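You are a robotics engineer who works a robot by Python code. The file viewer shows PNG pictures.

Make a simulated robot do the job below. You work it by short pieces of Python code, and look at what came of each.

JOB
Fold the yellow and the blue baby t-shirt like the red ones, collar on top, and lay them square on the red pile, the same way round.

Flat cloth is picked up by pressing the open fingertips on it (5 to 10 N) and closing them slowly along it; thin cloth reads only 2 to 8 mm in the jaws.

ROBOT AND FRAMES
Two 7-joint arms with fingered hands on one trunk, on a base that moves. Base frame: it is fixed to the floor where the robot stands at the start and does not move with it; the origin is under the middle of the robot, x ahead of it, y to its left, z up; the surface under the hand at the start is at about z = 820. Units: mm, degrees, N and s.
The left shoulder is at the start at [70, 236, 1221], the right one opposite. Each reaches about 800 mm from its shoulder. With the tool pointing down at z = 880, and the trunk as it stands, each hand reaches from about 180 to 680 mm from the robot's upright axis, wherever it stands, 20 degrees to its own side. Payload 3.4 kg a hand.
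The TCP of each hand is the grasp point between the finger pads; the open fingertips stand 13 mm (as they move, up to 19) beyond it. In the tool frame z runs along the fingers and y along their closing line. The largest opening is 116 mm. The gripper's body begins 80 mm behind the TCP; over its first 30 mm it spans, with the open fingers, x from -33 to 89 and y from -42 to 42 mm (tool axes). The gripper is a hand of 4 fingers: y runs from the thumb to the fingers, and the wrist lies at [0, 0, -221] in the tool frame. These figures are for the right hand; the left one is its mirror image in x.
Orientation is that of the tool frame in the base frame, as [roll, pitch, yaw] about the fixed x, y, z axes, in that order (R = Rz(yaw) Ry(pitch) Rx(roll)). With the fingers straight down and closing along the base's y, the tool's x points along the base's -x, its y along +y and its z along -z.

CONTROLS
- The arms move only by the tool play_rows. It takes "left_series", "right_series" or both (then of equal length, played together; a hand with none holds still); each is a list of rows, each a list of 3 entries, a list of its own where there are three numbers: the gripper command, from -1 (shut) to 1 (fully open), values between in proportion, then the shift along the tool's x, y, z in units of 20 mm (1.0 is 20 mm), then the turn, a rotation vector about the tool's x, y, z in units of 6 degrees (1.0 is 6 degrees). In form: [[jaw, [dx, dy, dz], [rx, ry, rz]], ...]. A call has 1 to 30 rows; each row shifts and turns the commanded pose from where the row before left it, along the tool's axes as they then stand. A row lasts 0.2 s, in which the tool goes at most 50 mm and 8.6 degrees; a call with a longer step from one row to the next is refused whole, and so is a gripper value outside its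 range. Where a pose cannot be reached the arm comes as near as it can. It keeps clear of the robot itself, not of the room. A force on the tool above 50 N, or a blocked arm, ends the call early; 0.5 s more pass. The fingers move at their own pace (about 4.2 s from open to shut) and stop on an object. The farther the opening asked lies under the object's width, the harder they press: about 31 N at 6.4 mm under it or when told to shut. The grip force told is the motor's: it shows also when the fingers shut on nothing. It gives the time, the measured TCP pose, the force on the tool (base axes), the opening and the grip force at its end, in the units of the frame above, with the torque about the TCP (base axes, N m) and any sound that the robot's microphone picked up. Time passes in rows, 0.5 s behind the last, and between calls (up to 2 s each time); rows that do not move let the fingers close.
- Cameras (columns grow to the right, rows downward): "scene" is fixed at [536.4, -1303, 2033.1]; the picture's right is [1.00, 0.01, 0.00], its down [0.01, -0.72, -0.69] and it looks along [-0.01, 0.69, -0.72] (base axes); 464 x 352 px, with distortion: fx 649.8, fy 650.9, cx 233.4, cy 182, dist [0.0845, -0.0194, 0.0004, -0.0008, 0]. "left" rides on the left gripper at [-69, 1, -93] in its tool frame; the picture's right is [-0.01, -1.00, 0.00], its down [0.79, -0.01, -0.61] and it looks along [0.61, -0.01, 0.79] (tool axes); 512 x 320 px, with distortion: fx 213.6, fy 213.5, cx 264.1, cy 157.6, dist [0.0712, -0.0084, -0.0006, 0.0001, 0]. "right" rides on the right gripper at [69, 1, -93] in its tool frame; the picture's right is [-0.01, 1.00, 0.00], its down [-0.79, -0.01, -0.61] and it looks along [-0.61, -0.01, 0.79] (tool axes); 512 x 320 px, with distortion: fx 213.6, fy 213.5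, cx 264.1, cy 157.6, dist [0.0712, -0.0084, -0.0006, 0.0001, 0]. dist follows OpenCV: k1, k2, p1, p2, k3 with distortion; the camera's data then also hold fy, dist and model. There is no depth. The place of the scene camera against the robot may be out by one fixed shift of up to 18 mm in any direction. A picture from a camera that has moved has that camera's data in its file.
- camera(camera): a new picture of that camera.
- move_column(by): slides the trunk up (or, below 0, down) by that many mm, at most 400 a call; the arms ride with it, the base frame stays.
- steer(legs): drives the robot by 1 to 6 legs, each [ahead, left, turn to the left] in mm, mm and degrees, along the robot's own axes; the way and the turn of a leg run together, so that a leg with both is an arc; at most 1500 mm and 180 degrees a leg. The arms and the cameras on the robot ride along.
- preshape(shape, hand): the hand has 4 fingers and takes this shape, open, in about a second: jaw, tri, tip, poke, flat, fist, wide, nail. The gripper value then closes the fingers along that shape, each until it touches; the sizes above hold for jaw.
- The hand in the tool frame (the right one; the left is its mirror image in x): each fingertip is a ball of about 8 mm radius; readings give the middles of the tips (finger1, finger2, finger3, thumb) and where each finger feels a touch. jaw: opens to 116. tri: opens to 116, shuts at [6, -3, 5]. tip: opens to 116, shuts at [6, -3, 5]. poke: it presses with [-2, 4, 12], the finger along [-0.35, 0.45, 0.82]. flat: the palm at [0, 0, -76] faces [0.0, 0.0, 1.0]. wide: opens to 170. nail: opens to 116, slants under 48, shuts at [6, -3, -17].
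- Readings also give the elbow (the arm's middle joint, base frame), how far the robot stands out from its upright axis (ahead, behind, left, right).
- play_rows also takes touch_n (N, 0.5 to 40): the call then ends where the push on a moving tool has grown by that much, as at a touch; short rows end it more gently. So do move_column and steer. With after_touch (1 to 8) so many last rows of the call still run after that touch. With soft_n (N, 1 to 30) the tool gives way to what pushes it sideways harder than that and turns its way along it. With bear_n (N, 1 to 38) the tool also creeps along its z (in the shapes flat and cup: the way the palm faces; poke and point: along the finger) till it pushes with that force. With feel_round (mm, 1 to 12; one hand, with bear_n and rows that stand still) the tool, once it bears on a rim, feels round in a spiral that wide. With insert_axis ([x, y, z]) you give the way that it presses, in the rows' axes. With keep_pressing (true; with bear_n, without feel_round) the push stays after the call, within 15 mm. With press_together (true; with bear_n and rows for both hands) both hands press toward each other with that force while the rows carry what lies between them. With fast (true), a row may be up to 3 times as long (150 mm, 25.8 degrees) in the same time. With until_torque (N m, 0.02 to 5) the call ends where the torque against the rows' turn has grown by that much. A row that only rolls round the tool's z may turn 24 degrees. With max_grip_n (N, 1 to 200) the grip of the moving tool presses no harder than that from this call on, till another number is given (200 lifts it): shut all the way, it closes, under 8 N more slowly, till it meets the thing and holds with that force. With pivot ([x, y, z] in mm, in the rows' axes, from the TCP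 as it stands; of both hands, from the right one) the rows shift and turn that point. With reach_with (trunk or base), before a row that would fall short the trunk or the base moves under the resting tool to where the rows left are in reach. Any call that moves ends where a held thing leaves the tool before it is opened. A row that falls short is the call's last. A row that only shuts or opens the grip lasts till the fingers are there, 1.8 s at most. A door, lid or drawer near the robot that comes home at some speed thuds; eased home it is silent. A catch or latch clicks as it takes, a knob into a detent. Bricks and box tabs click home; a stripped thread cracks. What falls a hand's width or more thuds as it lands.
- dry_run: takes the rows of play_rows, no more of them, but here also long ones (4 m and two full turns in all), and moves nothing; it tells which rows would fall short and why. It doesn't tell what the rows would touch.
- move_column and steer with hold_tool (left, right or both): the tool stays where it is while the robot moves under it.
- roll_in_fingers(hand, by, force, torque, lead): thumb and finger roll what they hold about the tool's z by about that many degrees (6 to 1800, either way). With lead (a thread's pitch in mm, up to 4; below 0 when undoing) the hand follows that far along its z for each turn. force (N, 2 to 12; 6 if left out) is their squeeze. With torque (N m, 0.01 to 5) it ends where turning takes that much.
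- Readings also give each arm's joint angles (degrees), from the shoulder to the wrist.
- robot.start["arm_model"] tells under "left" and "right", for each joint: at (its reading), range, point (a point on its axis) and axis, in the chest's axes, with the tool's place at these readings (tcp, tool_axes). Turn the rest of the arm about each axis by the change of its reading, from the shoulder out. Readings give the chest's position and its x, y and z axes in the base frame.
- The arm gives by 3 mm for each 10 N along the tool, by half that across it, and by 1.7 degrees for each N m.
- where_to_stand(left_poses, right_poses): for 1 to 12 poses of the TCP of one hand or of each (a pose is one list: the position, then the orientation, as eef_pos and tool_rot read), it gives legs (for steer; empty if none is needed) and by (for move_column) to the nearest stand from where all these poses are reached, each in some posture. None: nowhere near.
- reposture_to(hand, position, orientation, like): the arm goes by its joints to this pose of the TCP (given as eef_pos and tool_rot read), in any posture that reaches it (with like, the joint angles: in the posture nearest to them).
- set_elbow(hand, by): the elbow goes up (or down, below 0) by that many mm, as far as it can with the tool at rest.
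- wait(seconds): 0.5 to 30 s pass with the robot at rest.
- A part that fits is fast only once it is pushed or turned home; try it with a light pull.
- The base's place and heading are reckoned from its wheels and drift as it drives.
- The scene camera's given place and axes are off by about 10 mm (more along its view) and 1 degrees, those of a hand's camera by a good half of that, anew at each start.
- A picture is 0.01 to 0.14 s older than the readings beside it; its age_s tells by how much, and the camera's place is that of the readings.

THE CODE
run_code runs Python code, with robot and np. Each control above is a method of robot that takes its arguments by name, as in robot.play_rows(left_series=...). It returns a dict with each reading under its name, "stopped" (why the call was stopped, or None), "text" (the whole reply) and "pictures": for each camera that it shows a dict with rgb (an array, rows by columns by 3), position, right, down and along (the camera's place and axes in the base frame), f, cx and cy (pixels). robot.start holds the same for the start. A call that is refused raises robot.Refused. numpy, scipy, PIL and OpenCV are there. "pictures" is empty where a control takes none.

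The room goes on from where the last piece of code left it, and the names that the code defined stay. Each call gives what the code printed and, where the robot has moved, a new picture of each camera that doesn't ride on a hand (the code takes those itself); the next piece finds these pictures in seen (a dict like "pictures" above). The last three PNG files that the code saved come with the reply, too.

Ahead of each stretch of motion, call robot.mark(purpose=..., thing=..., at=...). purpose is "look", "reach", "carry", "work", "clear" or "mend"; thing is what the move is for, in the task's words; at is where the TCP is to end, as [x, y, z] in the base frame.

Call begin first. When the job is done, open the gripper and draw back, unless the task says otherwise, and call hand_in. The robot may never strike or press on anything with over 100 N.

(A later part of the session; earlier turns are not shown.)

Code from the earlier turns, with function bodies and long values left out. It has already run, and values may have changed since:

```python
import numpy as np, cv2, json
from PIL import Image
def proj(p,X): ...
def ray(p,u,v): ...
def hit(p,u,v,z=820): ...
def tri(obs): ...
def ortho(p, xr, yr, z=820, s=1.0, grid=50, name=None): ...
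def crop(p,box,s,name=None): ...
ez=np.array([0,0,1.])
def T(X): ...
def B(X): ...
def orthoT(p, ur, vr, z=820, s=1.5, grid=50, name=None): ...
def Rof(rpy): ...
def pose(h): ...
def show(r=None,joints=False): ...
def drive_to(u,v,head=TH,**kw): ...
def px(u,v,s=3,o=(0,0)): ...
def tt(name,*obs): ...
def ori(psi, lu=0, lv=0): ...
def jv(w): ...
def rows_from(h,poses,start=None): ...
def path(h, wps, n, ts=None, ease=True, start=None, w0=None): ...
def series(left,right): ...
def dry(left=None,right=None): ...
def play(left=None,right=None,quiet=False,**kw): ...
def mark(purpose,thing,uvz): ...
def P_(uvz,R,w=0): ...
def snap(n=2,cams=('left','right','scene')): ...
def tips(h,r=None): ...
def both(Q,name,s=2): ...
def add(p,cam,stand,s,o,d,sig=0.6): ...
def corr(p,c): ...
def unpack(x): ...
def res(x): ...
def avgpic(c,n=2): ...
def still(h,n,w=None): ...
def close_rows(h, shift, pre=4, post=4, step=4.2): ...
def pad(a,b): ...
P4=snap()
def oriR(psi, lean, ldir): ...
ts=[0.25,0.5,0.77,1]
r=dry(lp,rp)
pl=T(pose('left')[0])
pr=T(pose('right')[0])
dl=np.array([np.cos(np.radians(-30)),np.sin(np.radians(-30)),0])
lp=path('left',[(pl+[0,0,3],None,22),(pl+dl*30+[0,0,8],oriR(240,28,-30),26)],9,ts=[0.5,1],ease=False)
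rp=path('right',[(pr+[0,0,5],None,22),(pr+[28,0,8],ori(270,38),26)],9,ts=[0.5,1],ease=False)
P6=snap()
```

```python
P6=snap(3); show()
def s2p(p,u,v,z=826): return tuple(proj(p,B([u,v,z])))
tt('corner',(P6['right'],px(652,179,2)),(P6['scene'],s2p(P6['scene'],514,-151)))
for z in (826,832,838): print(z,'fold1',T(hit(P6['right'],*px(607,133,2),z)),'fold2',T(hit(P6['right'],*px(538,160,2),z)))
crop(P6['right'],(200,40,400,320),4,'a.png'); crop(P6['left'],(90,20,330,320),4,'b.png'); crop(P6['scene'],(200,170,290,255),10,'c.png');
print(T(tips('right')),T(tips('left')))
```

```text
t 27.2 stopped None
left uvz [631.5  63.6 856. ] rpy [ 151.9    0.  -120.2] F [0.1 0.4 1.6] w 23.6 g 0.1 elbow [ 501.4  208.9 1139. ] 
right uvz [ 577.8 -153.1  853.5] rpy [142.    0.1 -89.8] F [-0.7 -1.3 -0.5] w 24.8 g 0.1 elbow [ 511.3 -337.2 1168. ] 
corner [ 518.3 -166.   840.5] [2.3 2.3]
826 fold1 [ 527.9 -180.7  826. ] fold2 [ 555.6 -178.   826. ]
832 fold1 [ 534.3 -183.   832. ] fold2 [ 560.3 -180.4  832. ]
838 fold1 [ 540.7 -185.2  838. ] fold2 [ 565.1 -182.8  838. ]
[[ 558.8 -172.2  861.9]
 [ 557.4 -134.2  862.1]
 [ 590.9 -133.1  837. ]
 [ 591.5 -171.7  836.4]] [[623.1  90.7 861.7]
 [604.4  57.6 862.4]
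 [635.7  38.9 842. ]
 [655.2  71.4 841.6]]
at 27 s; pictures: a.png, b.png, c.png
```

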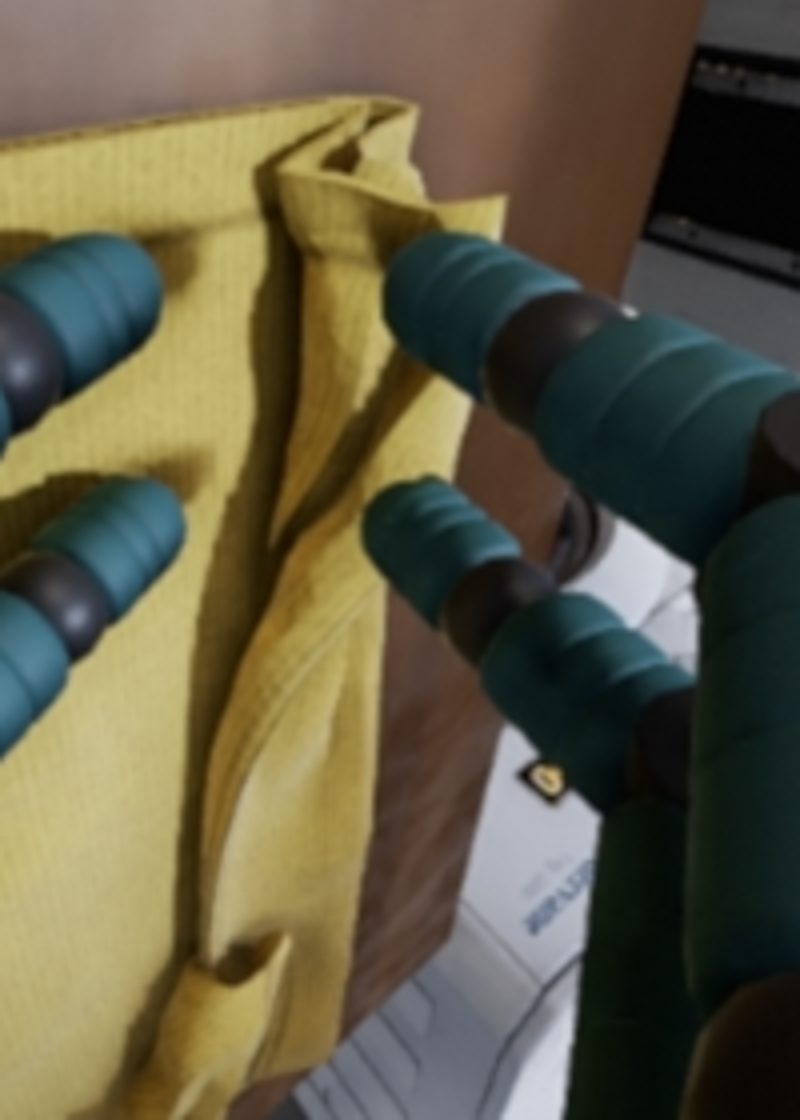

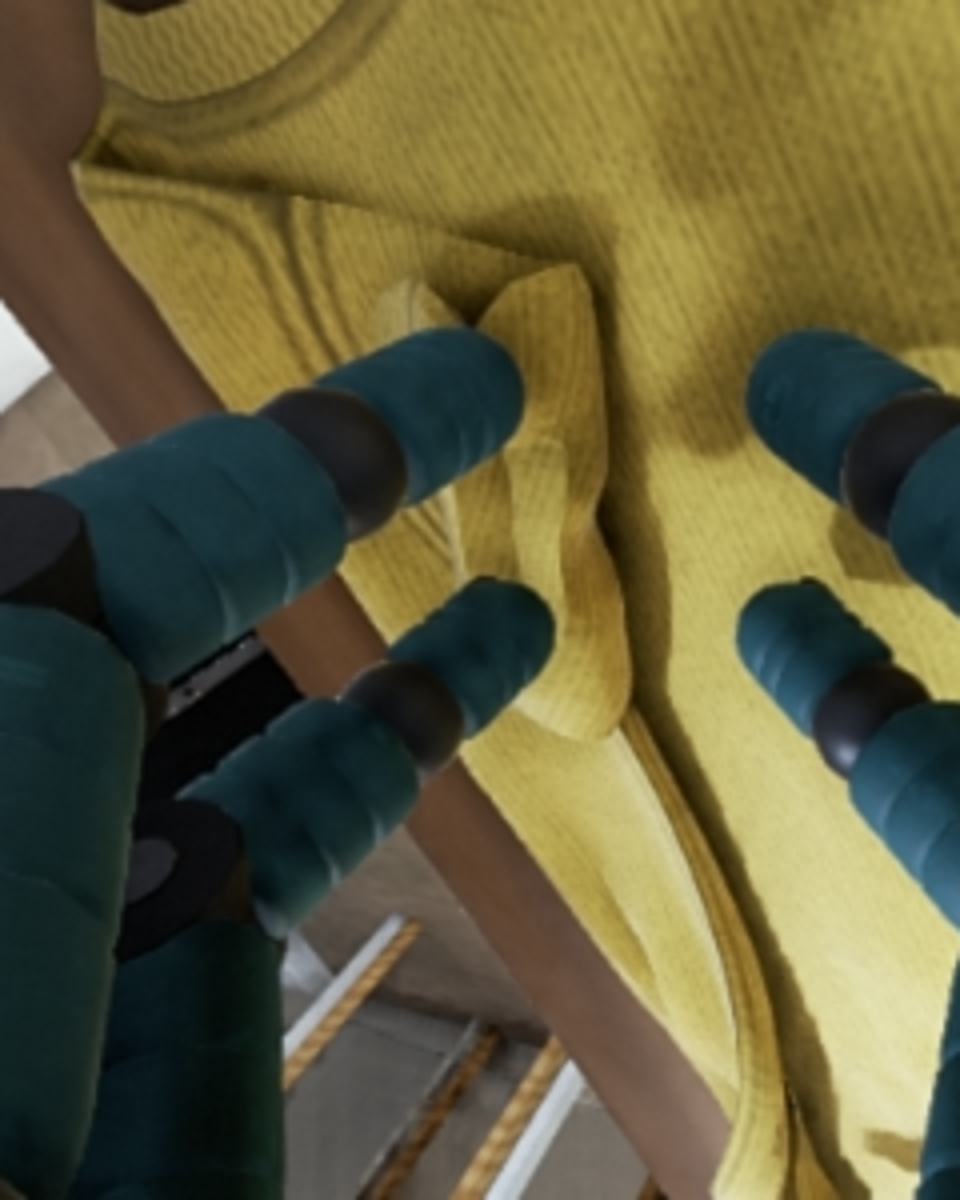

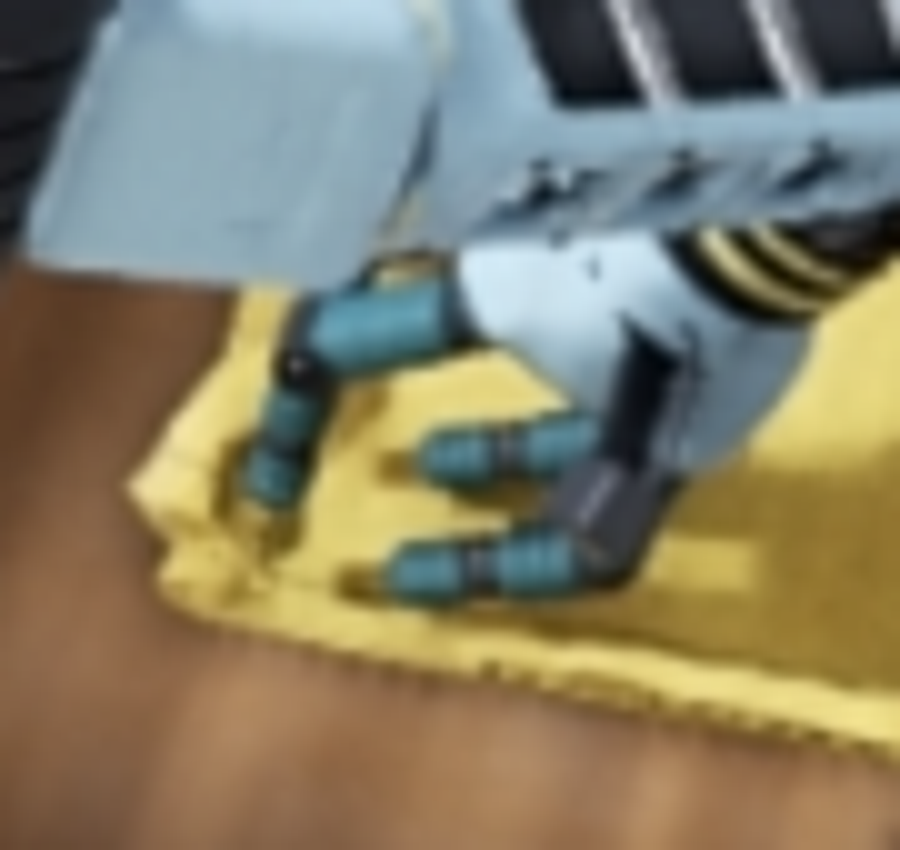

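```python
Lp,Rp=P6['left'],P6['right']
for z in (830,836,842,848,854):
    print(z,'A',T(hit(Lp,*px(410,280,4,(90,20)),z)),'edge',T(hit(Lp,*px(458,570,4,(90,20)),z)),'crease',T(hit(Lp,*px(578,266,4,(90,20)),z)),T(hit(Lp,*px(625,700,4,(90,20)),z)),'B',T(hit(Lp,*px(515,705,4,(90,20)),z)),'Br',T(hit(Rp,*px(287,935,4,(200,40)),z)))
tt('B',(Lp,px(515,705,4,(90,20))),(Rp,px(287,935,4,(200,40))))
tt('Bcrease',(Lp,px(612,733,4,(90,20))),(Rp,px(198,965,4,(200,40))))
tt('shoulder fold',(Lp,px(77,165,4,(90,20))),(P6['scene'],s2p(P6['scene'],534,163)))
a=orthoT(Lp,(480,700),(-200,200),z=836,s=3); b=orthoT(Rp,(480,700),(-200,200),z=836,s=3); Image.fromarray(np.vstack([a,b])).save('a.png')
```

```text
830 A [589.8 107.5 830. ] edge [557.2  57.  830. ] crease [622.3  97.4 830. ] [581.7  21.  830. ] B [547.8  22.1 830. ] Br [553.9  53.3 830. ]
836 A [596.6 106.7 836. ] edge [566.   59.3 836. ] crease [627.3  97.3 836. ] [589.1  25.5 836. ] B [557.1  26.4 836. ] Br [558.9  36.4 836. ]
842 A [603.5 106.  842. ] edge [574.8  61.6 842. ] crease [632.2  97.2 842. ] [596.4  29.9 842. ] B [566.5  30.8 842. ] Br [564.   19.4 842. ]
848 A [610.4 105.3 848. ] edge [583.6  63.8 848. ] crease [637.1  97.1 848. ] [603.8  34.3 848. ] B [575.8  35.2 848. ] Br [569.    2.4 848. ]
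854 A [617.2 104.6 854. ] edge [592.4  66.1 854. ] crease [642.  97. 854.] [611.1  38.7 854. ] B [585.2  39.5 854. ] Br [574.  -14.5 854. ]
B [561.3  28.4 838.8] [0.1 0.1]
Bcrease [585.  19. 836.] [2.8 2.8]
shoulder fold [536.9 149.7 836.7] [1.1 1.1]
at 27 s; pictures: a.png
```

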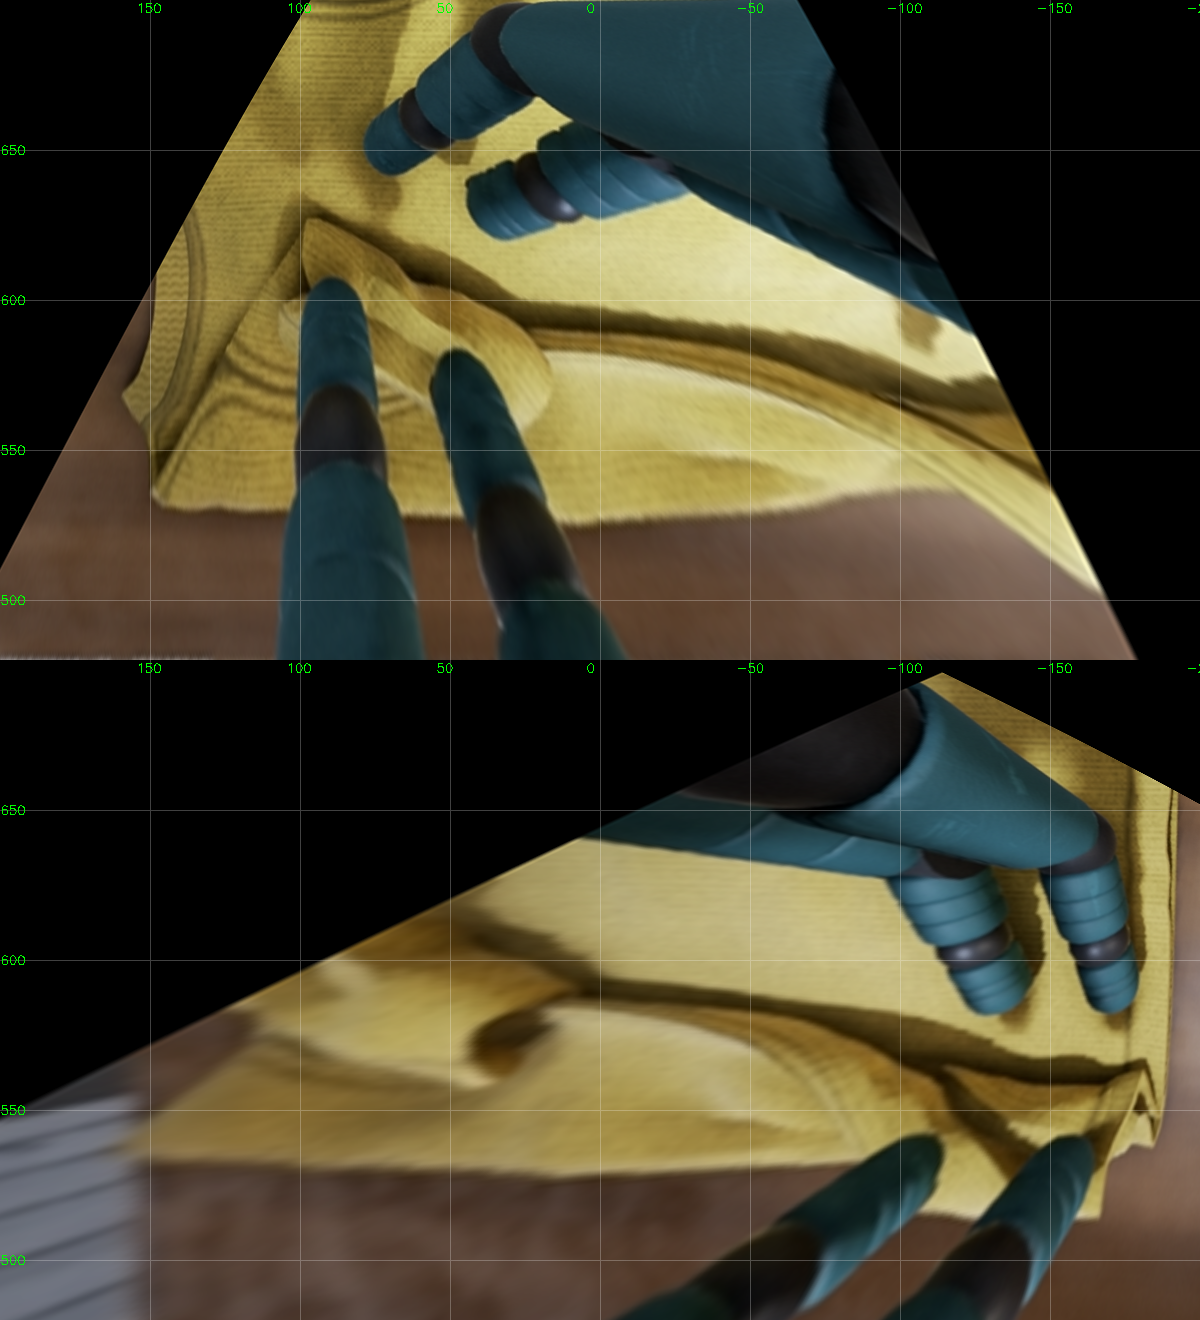

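```python
def ballpath(balls,n2,psi,lean,w):
    # TCP waypoints that put the trailing fingertips at 'balls' (uvz) when moving along n2
    n=np.array([n2[0],n2[1],0.]); ld=np.degrees(np.arctan2(-n[1],-n[0])); R=oriR(psi,lean,ld); a=np.radians(lean); hw=w/2+8
    off=n*(hw*np.cos(a)-5*np.sin(a))+ez*(hw*np.sin(a)+5*np.cos(a))
    return [(np.array(b,float)+off,R,w) for b in balls]
nl=np.array([0.89,-0.45,0]); m=np.array([580,67,0.])
bl=[m+nl*s+ez*z for s,z in ((-15,860),(-18,837.5),(-4,837),(12,838),(30,838.5),(48,838),(64,840))]
br=[(u,-139,z) for u,z in ((506,862),(501,833),(514,833),(526,840),(548,842),(572,839),(602,840))]
wl=ballpath(bl,nl,243,15,50); wr=ballpath(br,[1,0],270,15,50)
mark('mend','yellow t-shirt, stroke the bent-back hem corner and cuff flat',wr[-1][0])
ts=[0.36,0.5,0.59,0.68,0.78,0.89,1]
lp=path('left',wl,24,ts=ts,ease=False); rp=path('right',wr,24,ts=ts,ease=False)
r=dry(lp,rp)
if 'every row' in r['text']:
    play(lp,rp)
    P7=snap(); both(P7,'a.png'); orthoT(P7['scene'],(450,850),(-250,220),z=826,s=2.8,name='b.png');
```

```text
left_series 24 max step 9.614959579178237 5.000995507386527
right_series 24 max step 12.513901926845577 6.134307328804558
every row is in reach
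left fingertips at the last pose, as now bent (base frame): [[651.0, -95.0, 843.0], [627.0, -125.0, 843.0], [658.0, -151.0, 854.0], [683.0, -121.0, 854.0]]
right fingertips at the last pose, as now bent (base frame): [[564.0, -288.0, 843.0], [572.0, -251.0, 843.0], [611.0, -260.0, 854.0], [603.0, -297.0, 854.0]]
t 32.6 stopped None
left uvz [664.   24.2 853.3] rpy [-164.9    0.1 -117.2] F [-0.5  0.3 -0.2] w 48.3 g 0.0 elbow [ 467.   311.8 1135. ] 
right uvz [ 631.6 -138.6  853.2] rpy [-165.2   -0.1  -89.9] F [-0.   0.2  0. ] w 49.4 g 0.1 elbow [ 503.9 -381.9 1238. ] 
left joints allow a turn about the tool's z of: [220.0, -160.0]
right joints allow a turn about the tool's z of: [90.0, -270.0]
at 33 s; pictures: scene, a.png, b.png
```

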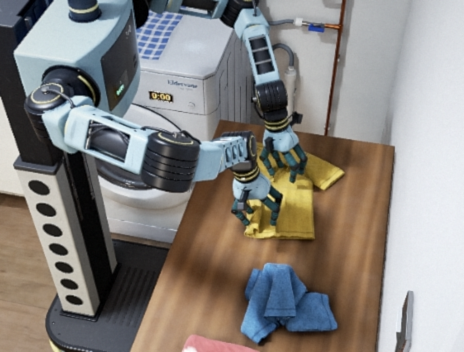

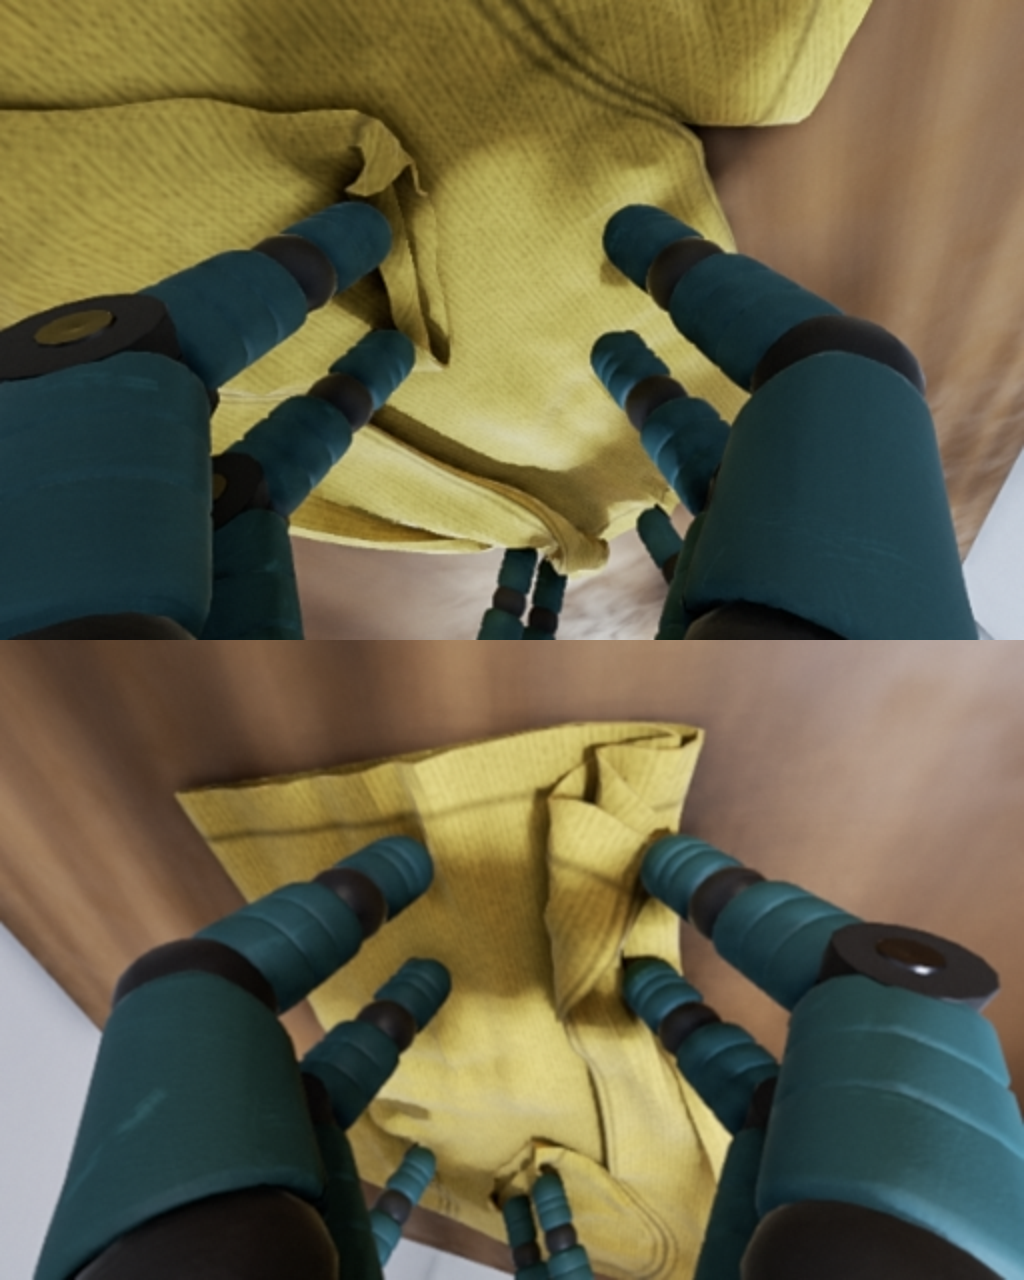

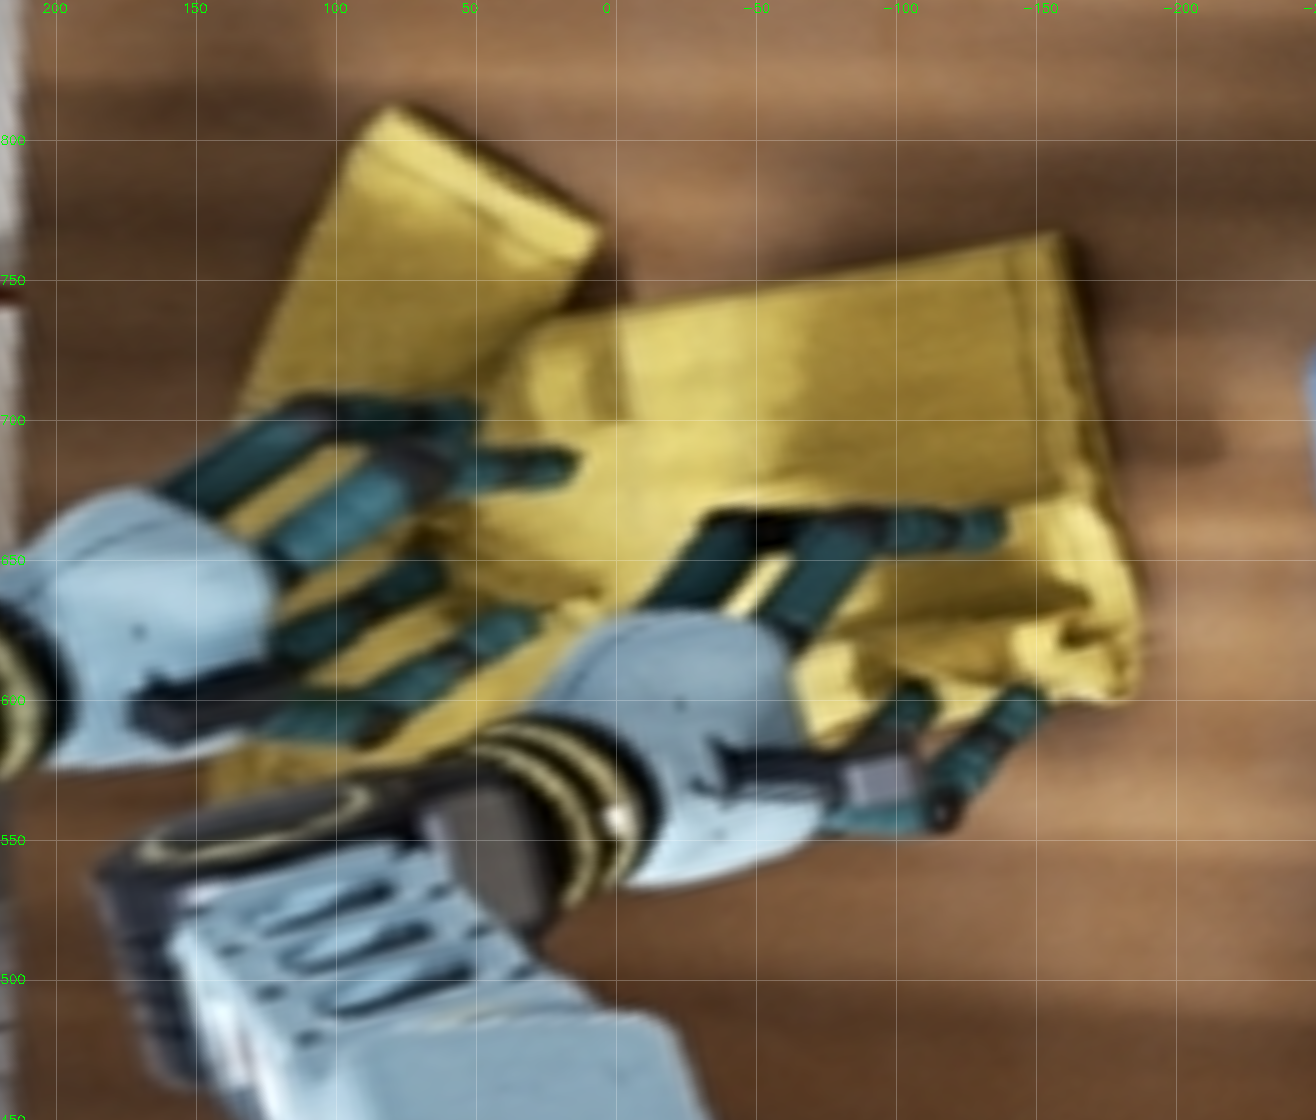

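```python
mark('clear','yellow t-shirt',[600,-190,960])
pl=T(pose('left')[0]); pr=T(pose('right')[0])
lp=path('left',[(pl+[-6,3,25],None,None),([625,95,965],ori(270,-5),60)],8,ts=[0.3,1]); rp=path('right',[(pr+[-8,0,25],None,None),([615,-190,965],ori(270,-5),60)],8,ts=[0.3,1])
play(lp,rp)
P8=snap(); both(P8,'a.png'); orthoT(P8['scene'],(450,850),(-250,220),z=826,s=2.8,name='b.png');
a=orthoT(P8['left'],(480,820),(-220,200),z=828,s=2); b=orthoT(P8['right'],(480,820),(-220,200),z=828,s=2); Image.fromarray(np.vstack([a,b])).save('c.png')
```

```text
t 35.1 stopped None
left uvz [624.8  95.3 965. ] rpy [-175.    -0.1  -89.8] F [ 0.6  0.2 -0.1] w 60.0 g 0.1 elbow [ 447.3  358.7 1183. ] 
right uvz [ 614.9 -189.8  965. ] rpy [-175.    -0.3  -89.9] F [ 0.4 -0.1 -0.9] w 59.5 g 0.0 elbow [ 461.4 -443.7 1291. ] 
left joints allow a turn about the tool's z of: [230.0, -110.0]
right joints allow a turn about the tool's z of: [100.0, -240.0]
at 35 s; pictures: scene, a.png, b.png, c.png
```

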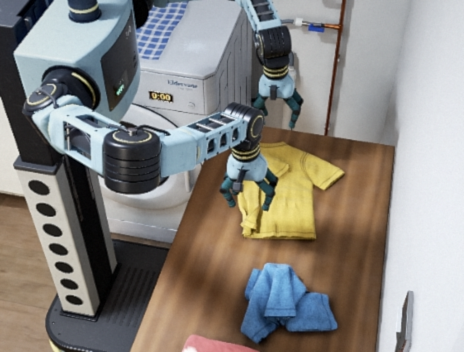

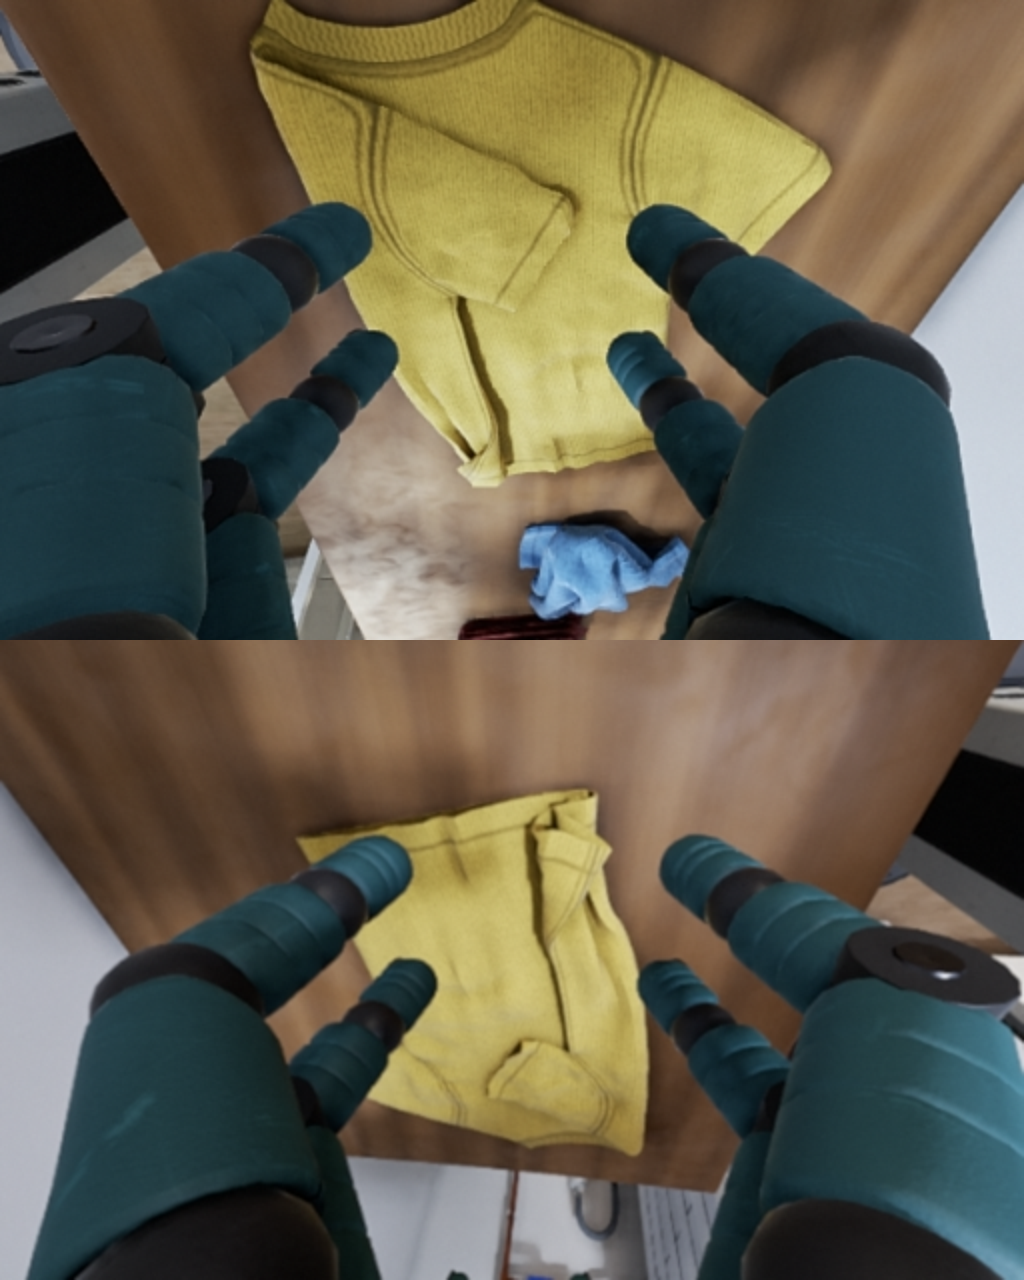

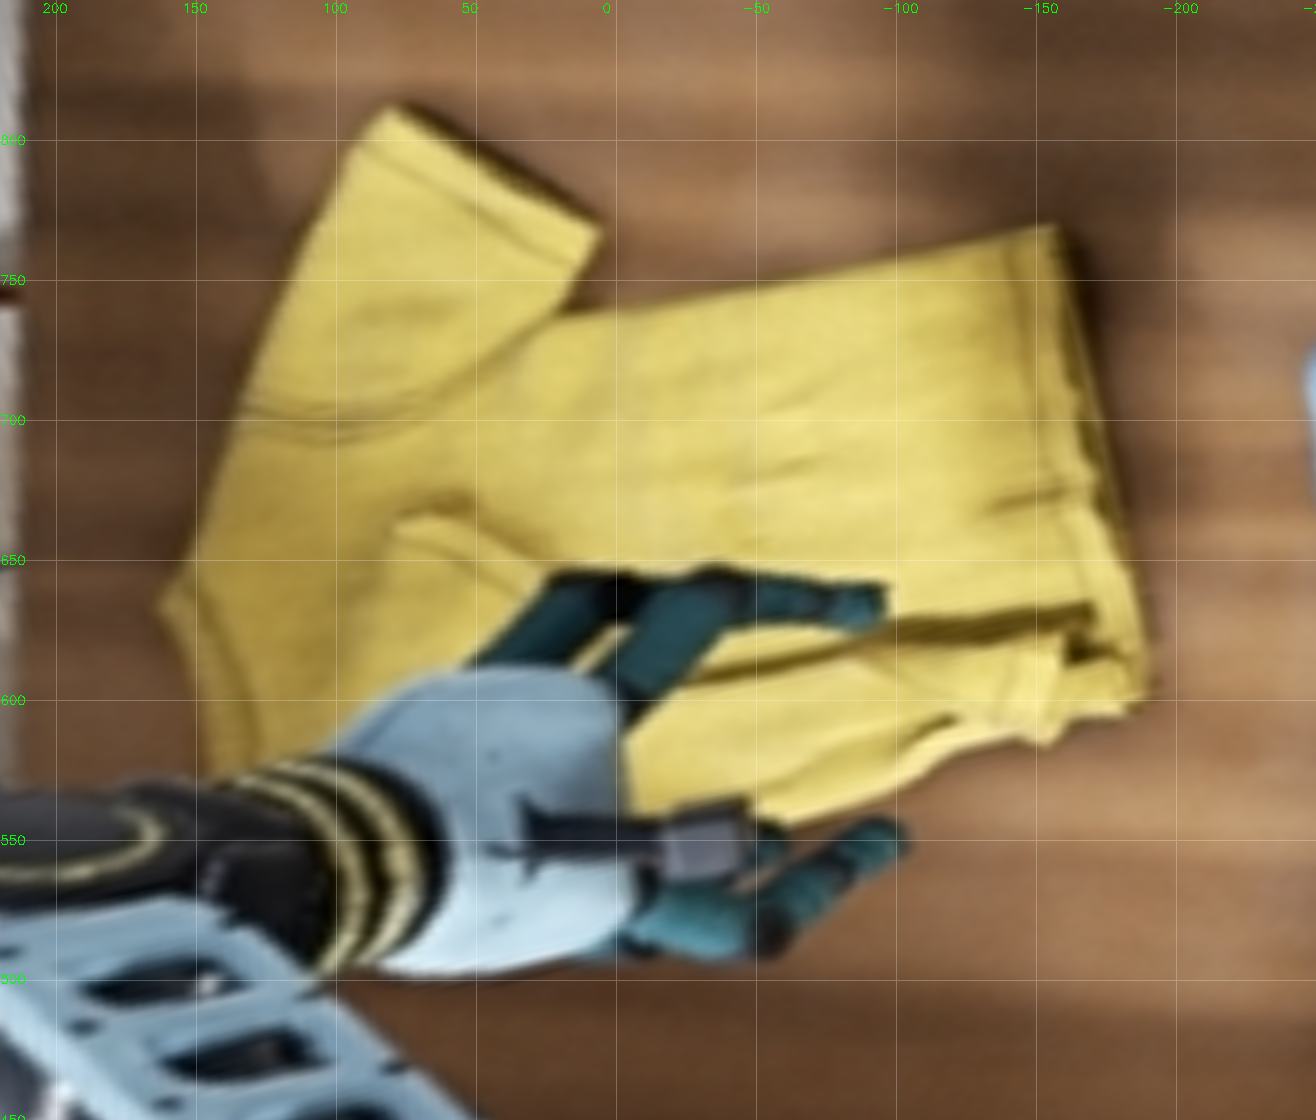

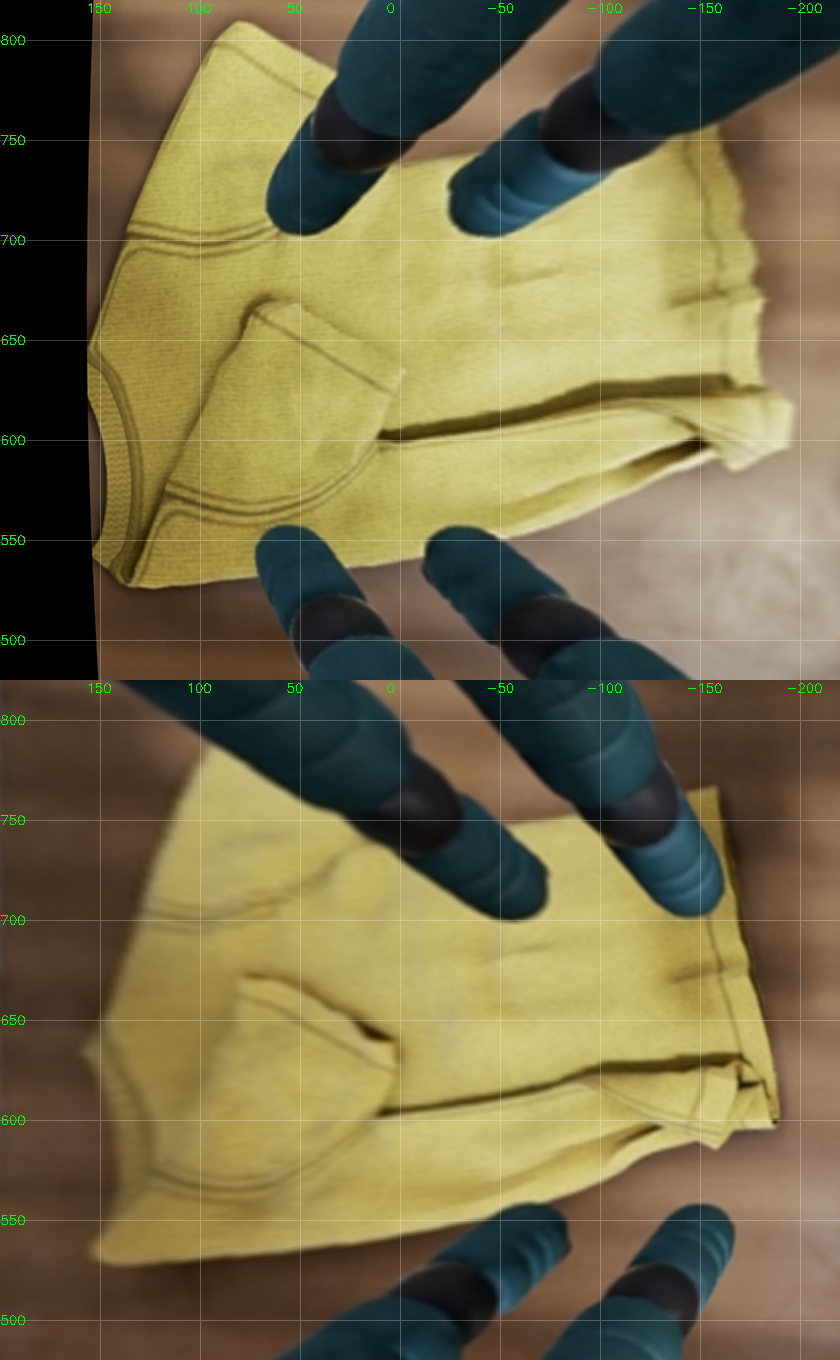

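```python
Lp,Rp=P8['left'],P8['right']
crop(Rp,(245,65,335,185),9,'a.png'); crop(Lp,(195,185,285,255),10,'b.png')
tt('corner',(Rp,px(612,210,2)),(Lp,px(457,467,2)),(P8['scene'],s2p(P8['scene'],584,-154)))
tt('corner',(Rp,px(612,210,2)),(Lp,px(457,467,2)))
tt('corner',(Rp,px(612,210,2)),(P8['scene'],s2p(P8['scene'],584,-154)))
print(T(Rp['position']),T(Lp['position']))
```

```text
corner [ 585.4 -158.9  831.5] [0.2 0.2 0.4]
corner [ 585.6 -159.   831.4] [0.1 0.1]
corner [ 585.5 -159.5  832.7] [0.2 0.2]
[ 607.1 -254.2 1056.6] [ 623.5  159.5 1053.3]
at 35 s; pictures: a.png, b.png
```

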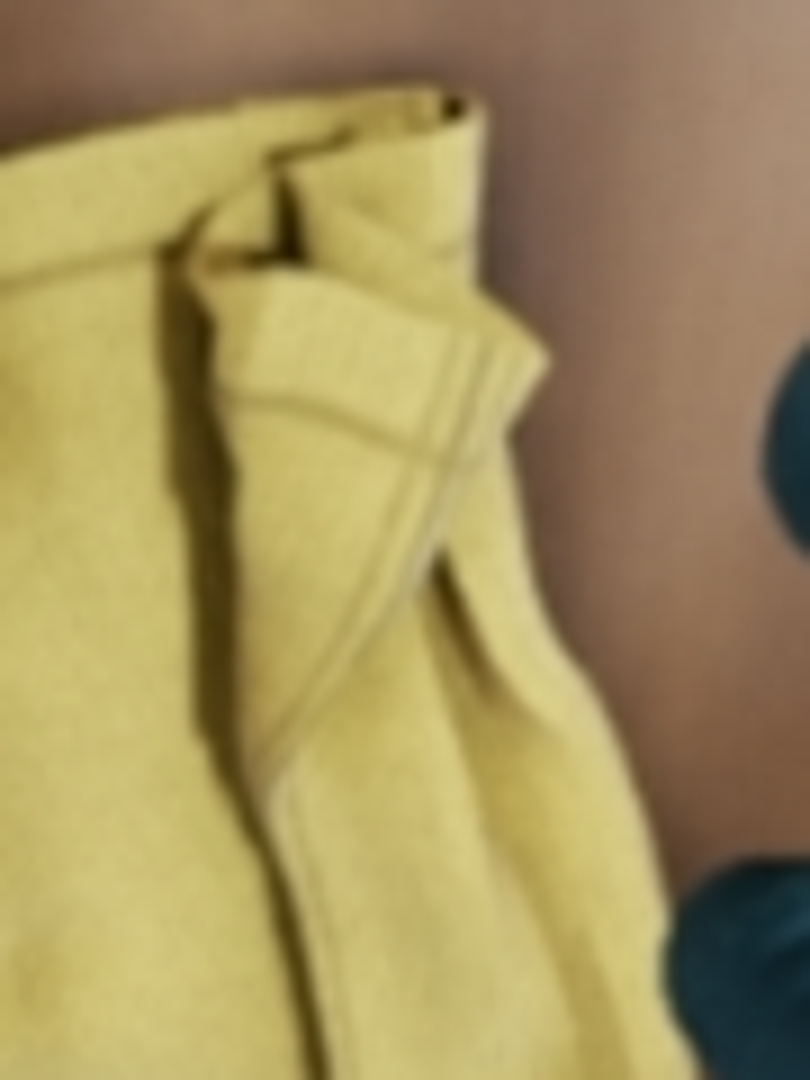

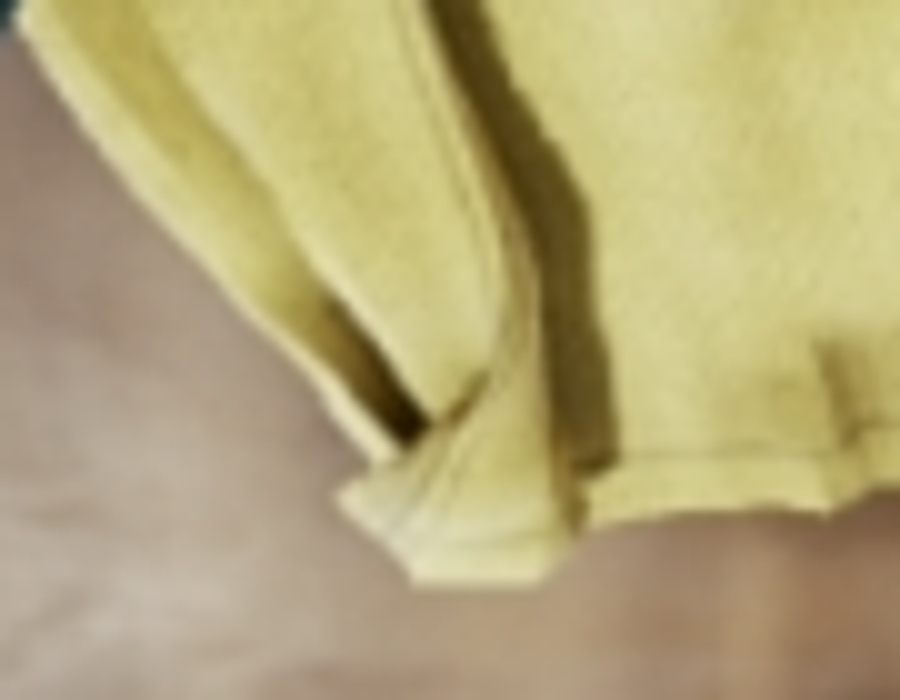

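```python
rq=lambda u,v:(Rp,px(u,v,9,(245,65))); lq=lambda u,v:(Lp,px(u,v,10,(195,185)))
tt('seam@hem',rq(470,325),lq(412,583)); tt('crease@hem',rq(270,267),lq(542,585)); tt('crease@hem2',rq(190,255),lq(583,535))
tt('side@crease',rq(262,800),lq(512,255)); tt('seam@stitch',rq(440,462),lq(395,548)); tt('dark end',rq(500,700),lq(325,290)); tt('darktop',rq(440,550),lq(428,425))
tt('hem wrinkle',(Rp,px(466,243,2)),lq(815,340))
for n,q in dict(foldc=(485,100),fold2=(505,440),fold3=(545,620),fold4=(650,800)).items(): print(n,T(hit(Rp,*rq(*q)[1],827)))
```

```text
seam@hem [ 597.  -168.5  844. ] [0.8 0.8]
crease@hem [ 619.2 -174.1  842.7] [0.1 0.1]
crease@hem2 [ 627.8 -172.5  835.2] [1.1 1.1]
side@crease [618.2 -96.1 837.8] [0.9 0.9]
seam@stitch [ 597.3 -153.1  847.4] [1.1 1.1]
dark end [ 587.5 -109.9  830.5] [0.4 0.4]
darktop [ 599.7 -136.3  837.2] [2.6 2.6]
hem wrinkle [ 668.1 -134.2  828.1] [1.7 1.7]
foldc [ 595.9 -187.9  827. ]
fold2 [ 589.7 -146.6  827. ]
fold3 [ 581.9 -120.6  827. ]
fold4 [564.2 -91.7 827. ]
at 35 s; pictures: none, as the robot has not moved
```

```python
def tcp_for(pt,R,off):  # uvz of TCP that puts tool point off at pt
    return np.asarray(pt,float)-T(R@np.asarray(off,float))
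RL=ori(280,-6,30); RR=ori(172)
gpR=np.array([600,-157,842.])
tR=tcp_for(gpR,RR,[-19,0,3]); tL=tcp_for([722,-140,831],RL,[-19,0,5]); print(tR,tL)
lp=path('left',[([700,-70,915],ori(277,-6,22),None),(tL+[0,0,8],RL,44)],14); rp=path('right',[(tR+[0,0,28],RR,42)],14)
r=dry(lp,rp)
r2=dry(lp+[lp[-1]]*4,rp+[P_(tR,RR),P_(tR+[-110,-10,10],ori(180,-15)),P_(tR+[-50,-10,70],ori(185,10)),P_(tR+[10,-10,10],ori(185,35))])
```

```text
[ 581.2 -154.4  845. ] [ 724.3 -153.6  845. ]
left_series 14 max step 27.10944471182757 3.400531409912481
right_series 14 max step 9.726921280989341 9.161696373280114
every row is in reach
left fingertips at the last pose, as now bent (base frame): [[637.0, -293.0, 838.0], [635.0, -326.0, 857.0], [711.0, -329.0, 858.0], [713.0, -297.0, 839.0]]
right fingertips at the last pose, as now bent (base frame): [[529.0, -235.0, 868.0], [565.0, -249.0, 868.0], [539.0, -319.0, 868.0], [503.0, -306.0, 868.0]]
left_series 18 max step 27.10944471182757 3.400531409912481
right_series 18 max step 110.90536506409414 25.487291902905458
every row is in reach
left fingertips at the last pose, as now bent (base frame): [[637.0, -293.0, 838.0], [635.0, -326.0, 857.0], [711.0, -329.0, 858.0], [713.0, -297.0, 839.0]]
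right fingertips at the last pose, as now bent (base frame): [[529.0, -249.0, 864.0], [560.0, -254.0, 842.0], [549.0, -327.0, 838.0], [517.0, -324.0, 860.0]]
at 35 s; pictures: scene
```

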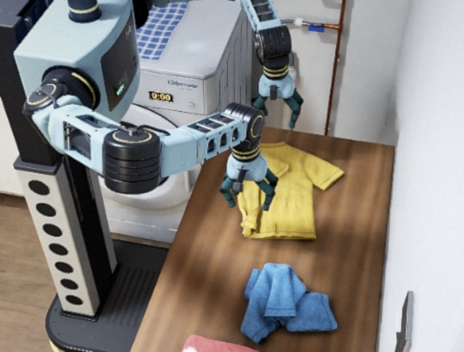

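```python
mark('mend','yellow t-shirt, pin the hem and reach the bent-back corner',tR+[0,0,28])
lp=path('left',[([700,-70,915],ori(277,-6,22),None),(tL+[0,0,5],RL,44)],16); rp=path('right',[(tR+[0,0,28],RR,42)],16)
play(lp,rp)
r=play(still('left',6),None,bear_n=4,keep_pressing=True)
P9=snap(); both(P9,'a.png')
def overlay(p,pts,box,s,name=None,rad=8):
    im=np.array(crop(p,box,s))
    for X in pts:
        uv=proj(p,X); dist=(np.asarray(X)-p['position'])@p['along']
        cv2.circle(im,(int((uv[0]-box[0]+.5)*s),int((uv[1]-box[1]+.5)*s)),max(2,int(rad*p['f']/dist*s)),(255,0,0),1)
    if name: Image.fromarray(im).save(name)
    return im
overlay(P9['right'],[B([597,-168.5,844]),B([597,-153,847]),B([585.5,-159,831.5]),B([619,-174,843])],(170,70,360,230),6,'b.png',1);
```

```text
t 39.0 stopped None
left uvz [ 724.4 -154.1  849.4] rpy [-179.   -30.6  -80.3] F [1.2 0.6 2.2] w 44.9 g 0.0 elbow [ 488.1  168.  1102. ] 
right uvz [ 581.6 -153.8  873.2] rpy [179.6   0.  172.2] F [ 0.5  0.  -0.1] w 41.4 g 0.0 elbow [ 472.3 -433.1 1162. ] 
left joints allow a turn about the tool's z of: [220.0, -120.0]
right joints allow a turn about the tool's z of: [0.0, -340.0]
t 40.6 stopped None
left uvz [ 724.7 -155.7  847.9] rpy [-179.   -30.5  -80.3] F [1.3 0.3 2.7] w 44.9 g 0.1 elbow [ 487.3  166.8 1102. ] 
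right uvz [ 581.6 -154.8  872.7] rpy [179.6   0.  172.2] F [ 0.   0.  -0.3] w 41.4 g 0.1 elbow [ 472.3 -433.1 1162. ] 
left joints allow a turn about the tool's z of: [220.0, -120.0]
at 41 s; pictures: scene, a.png, b.png
```

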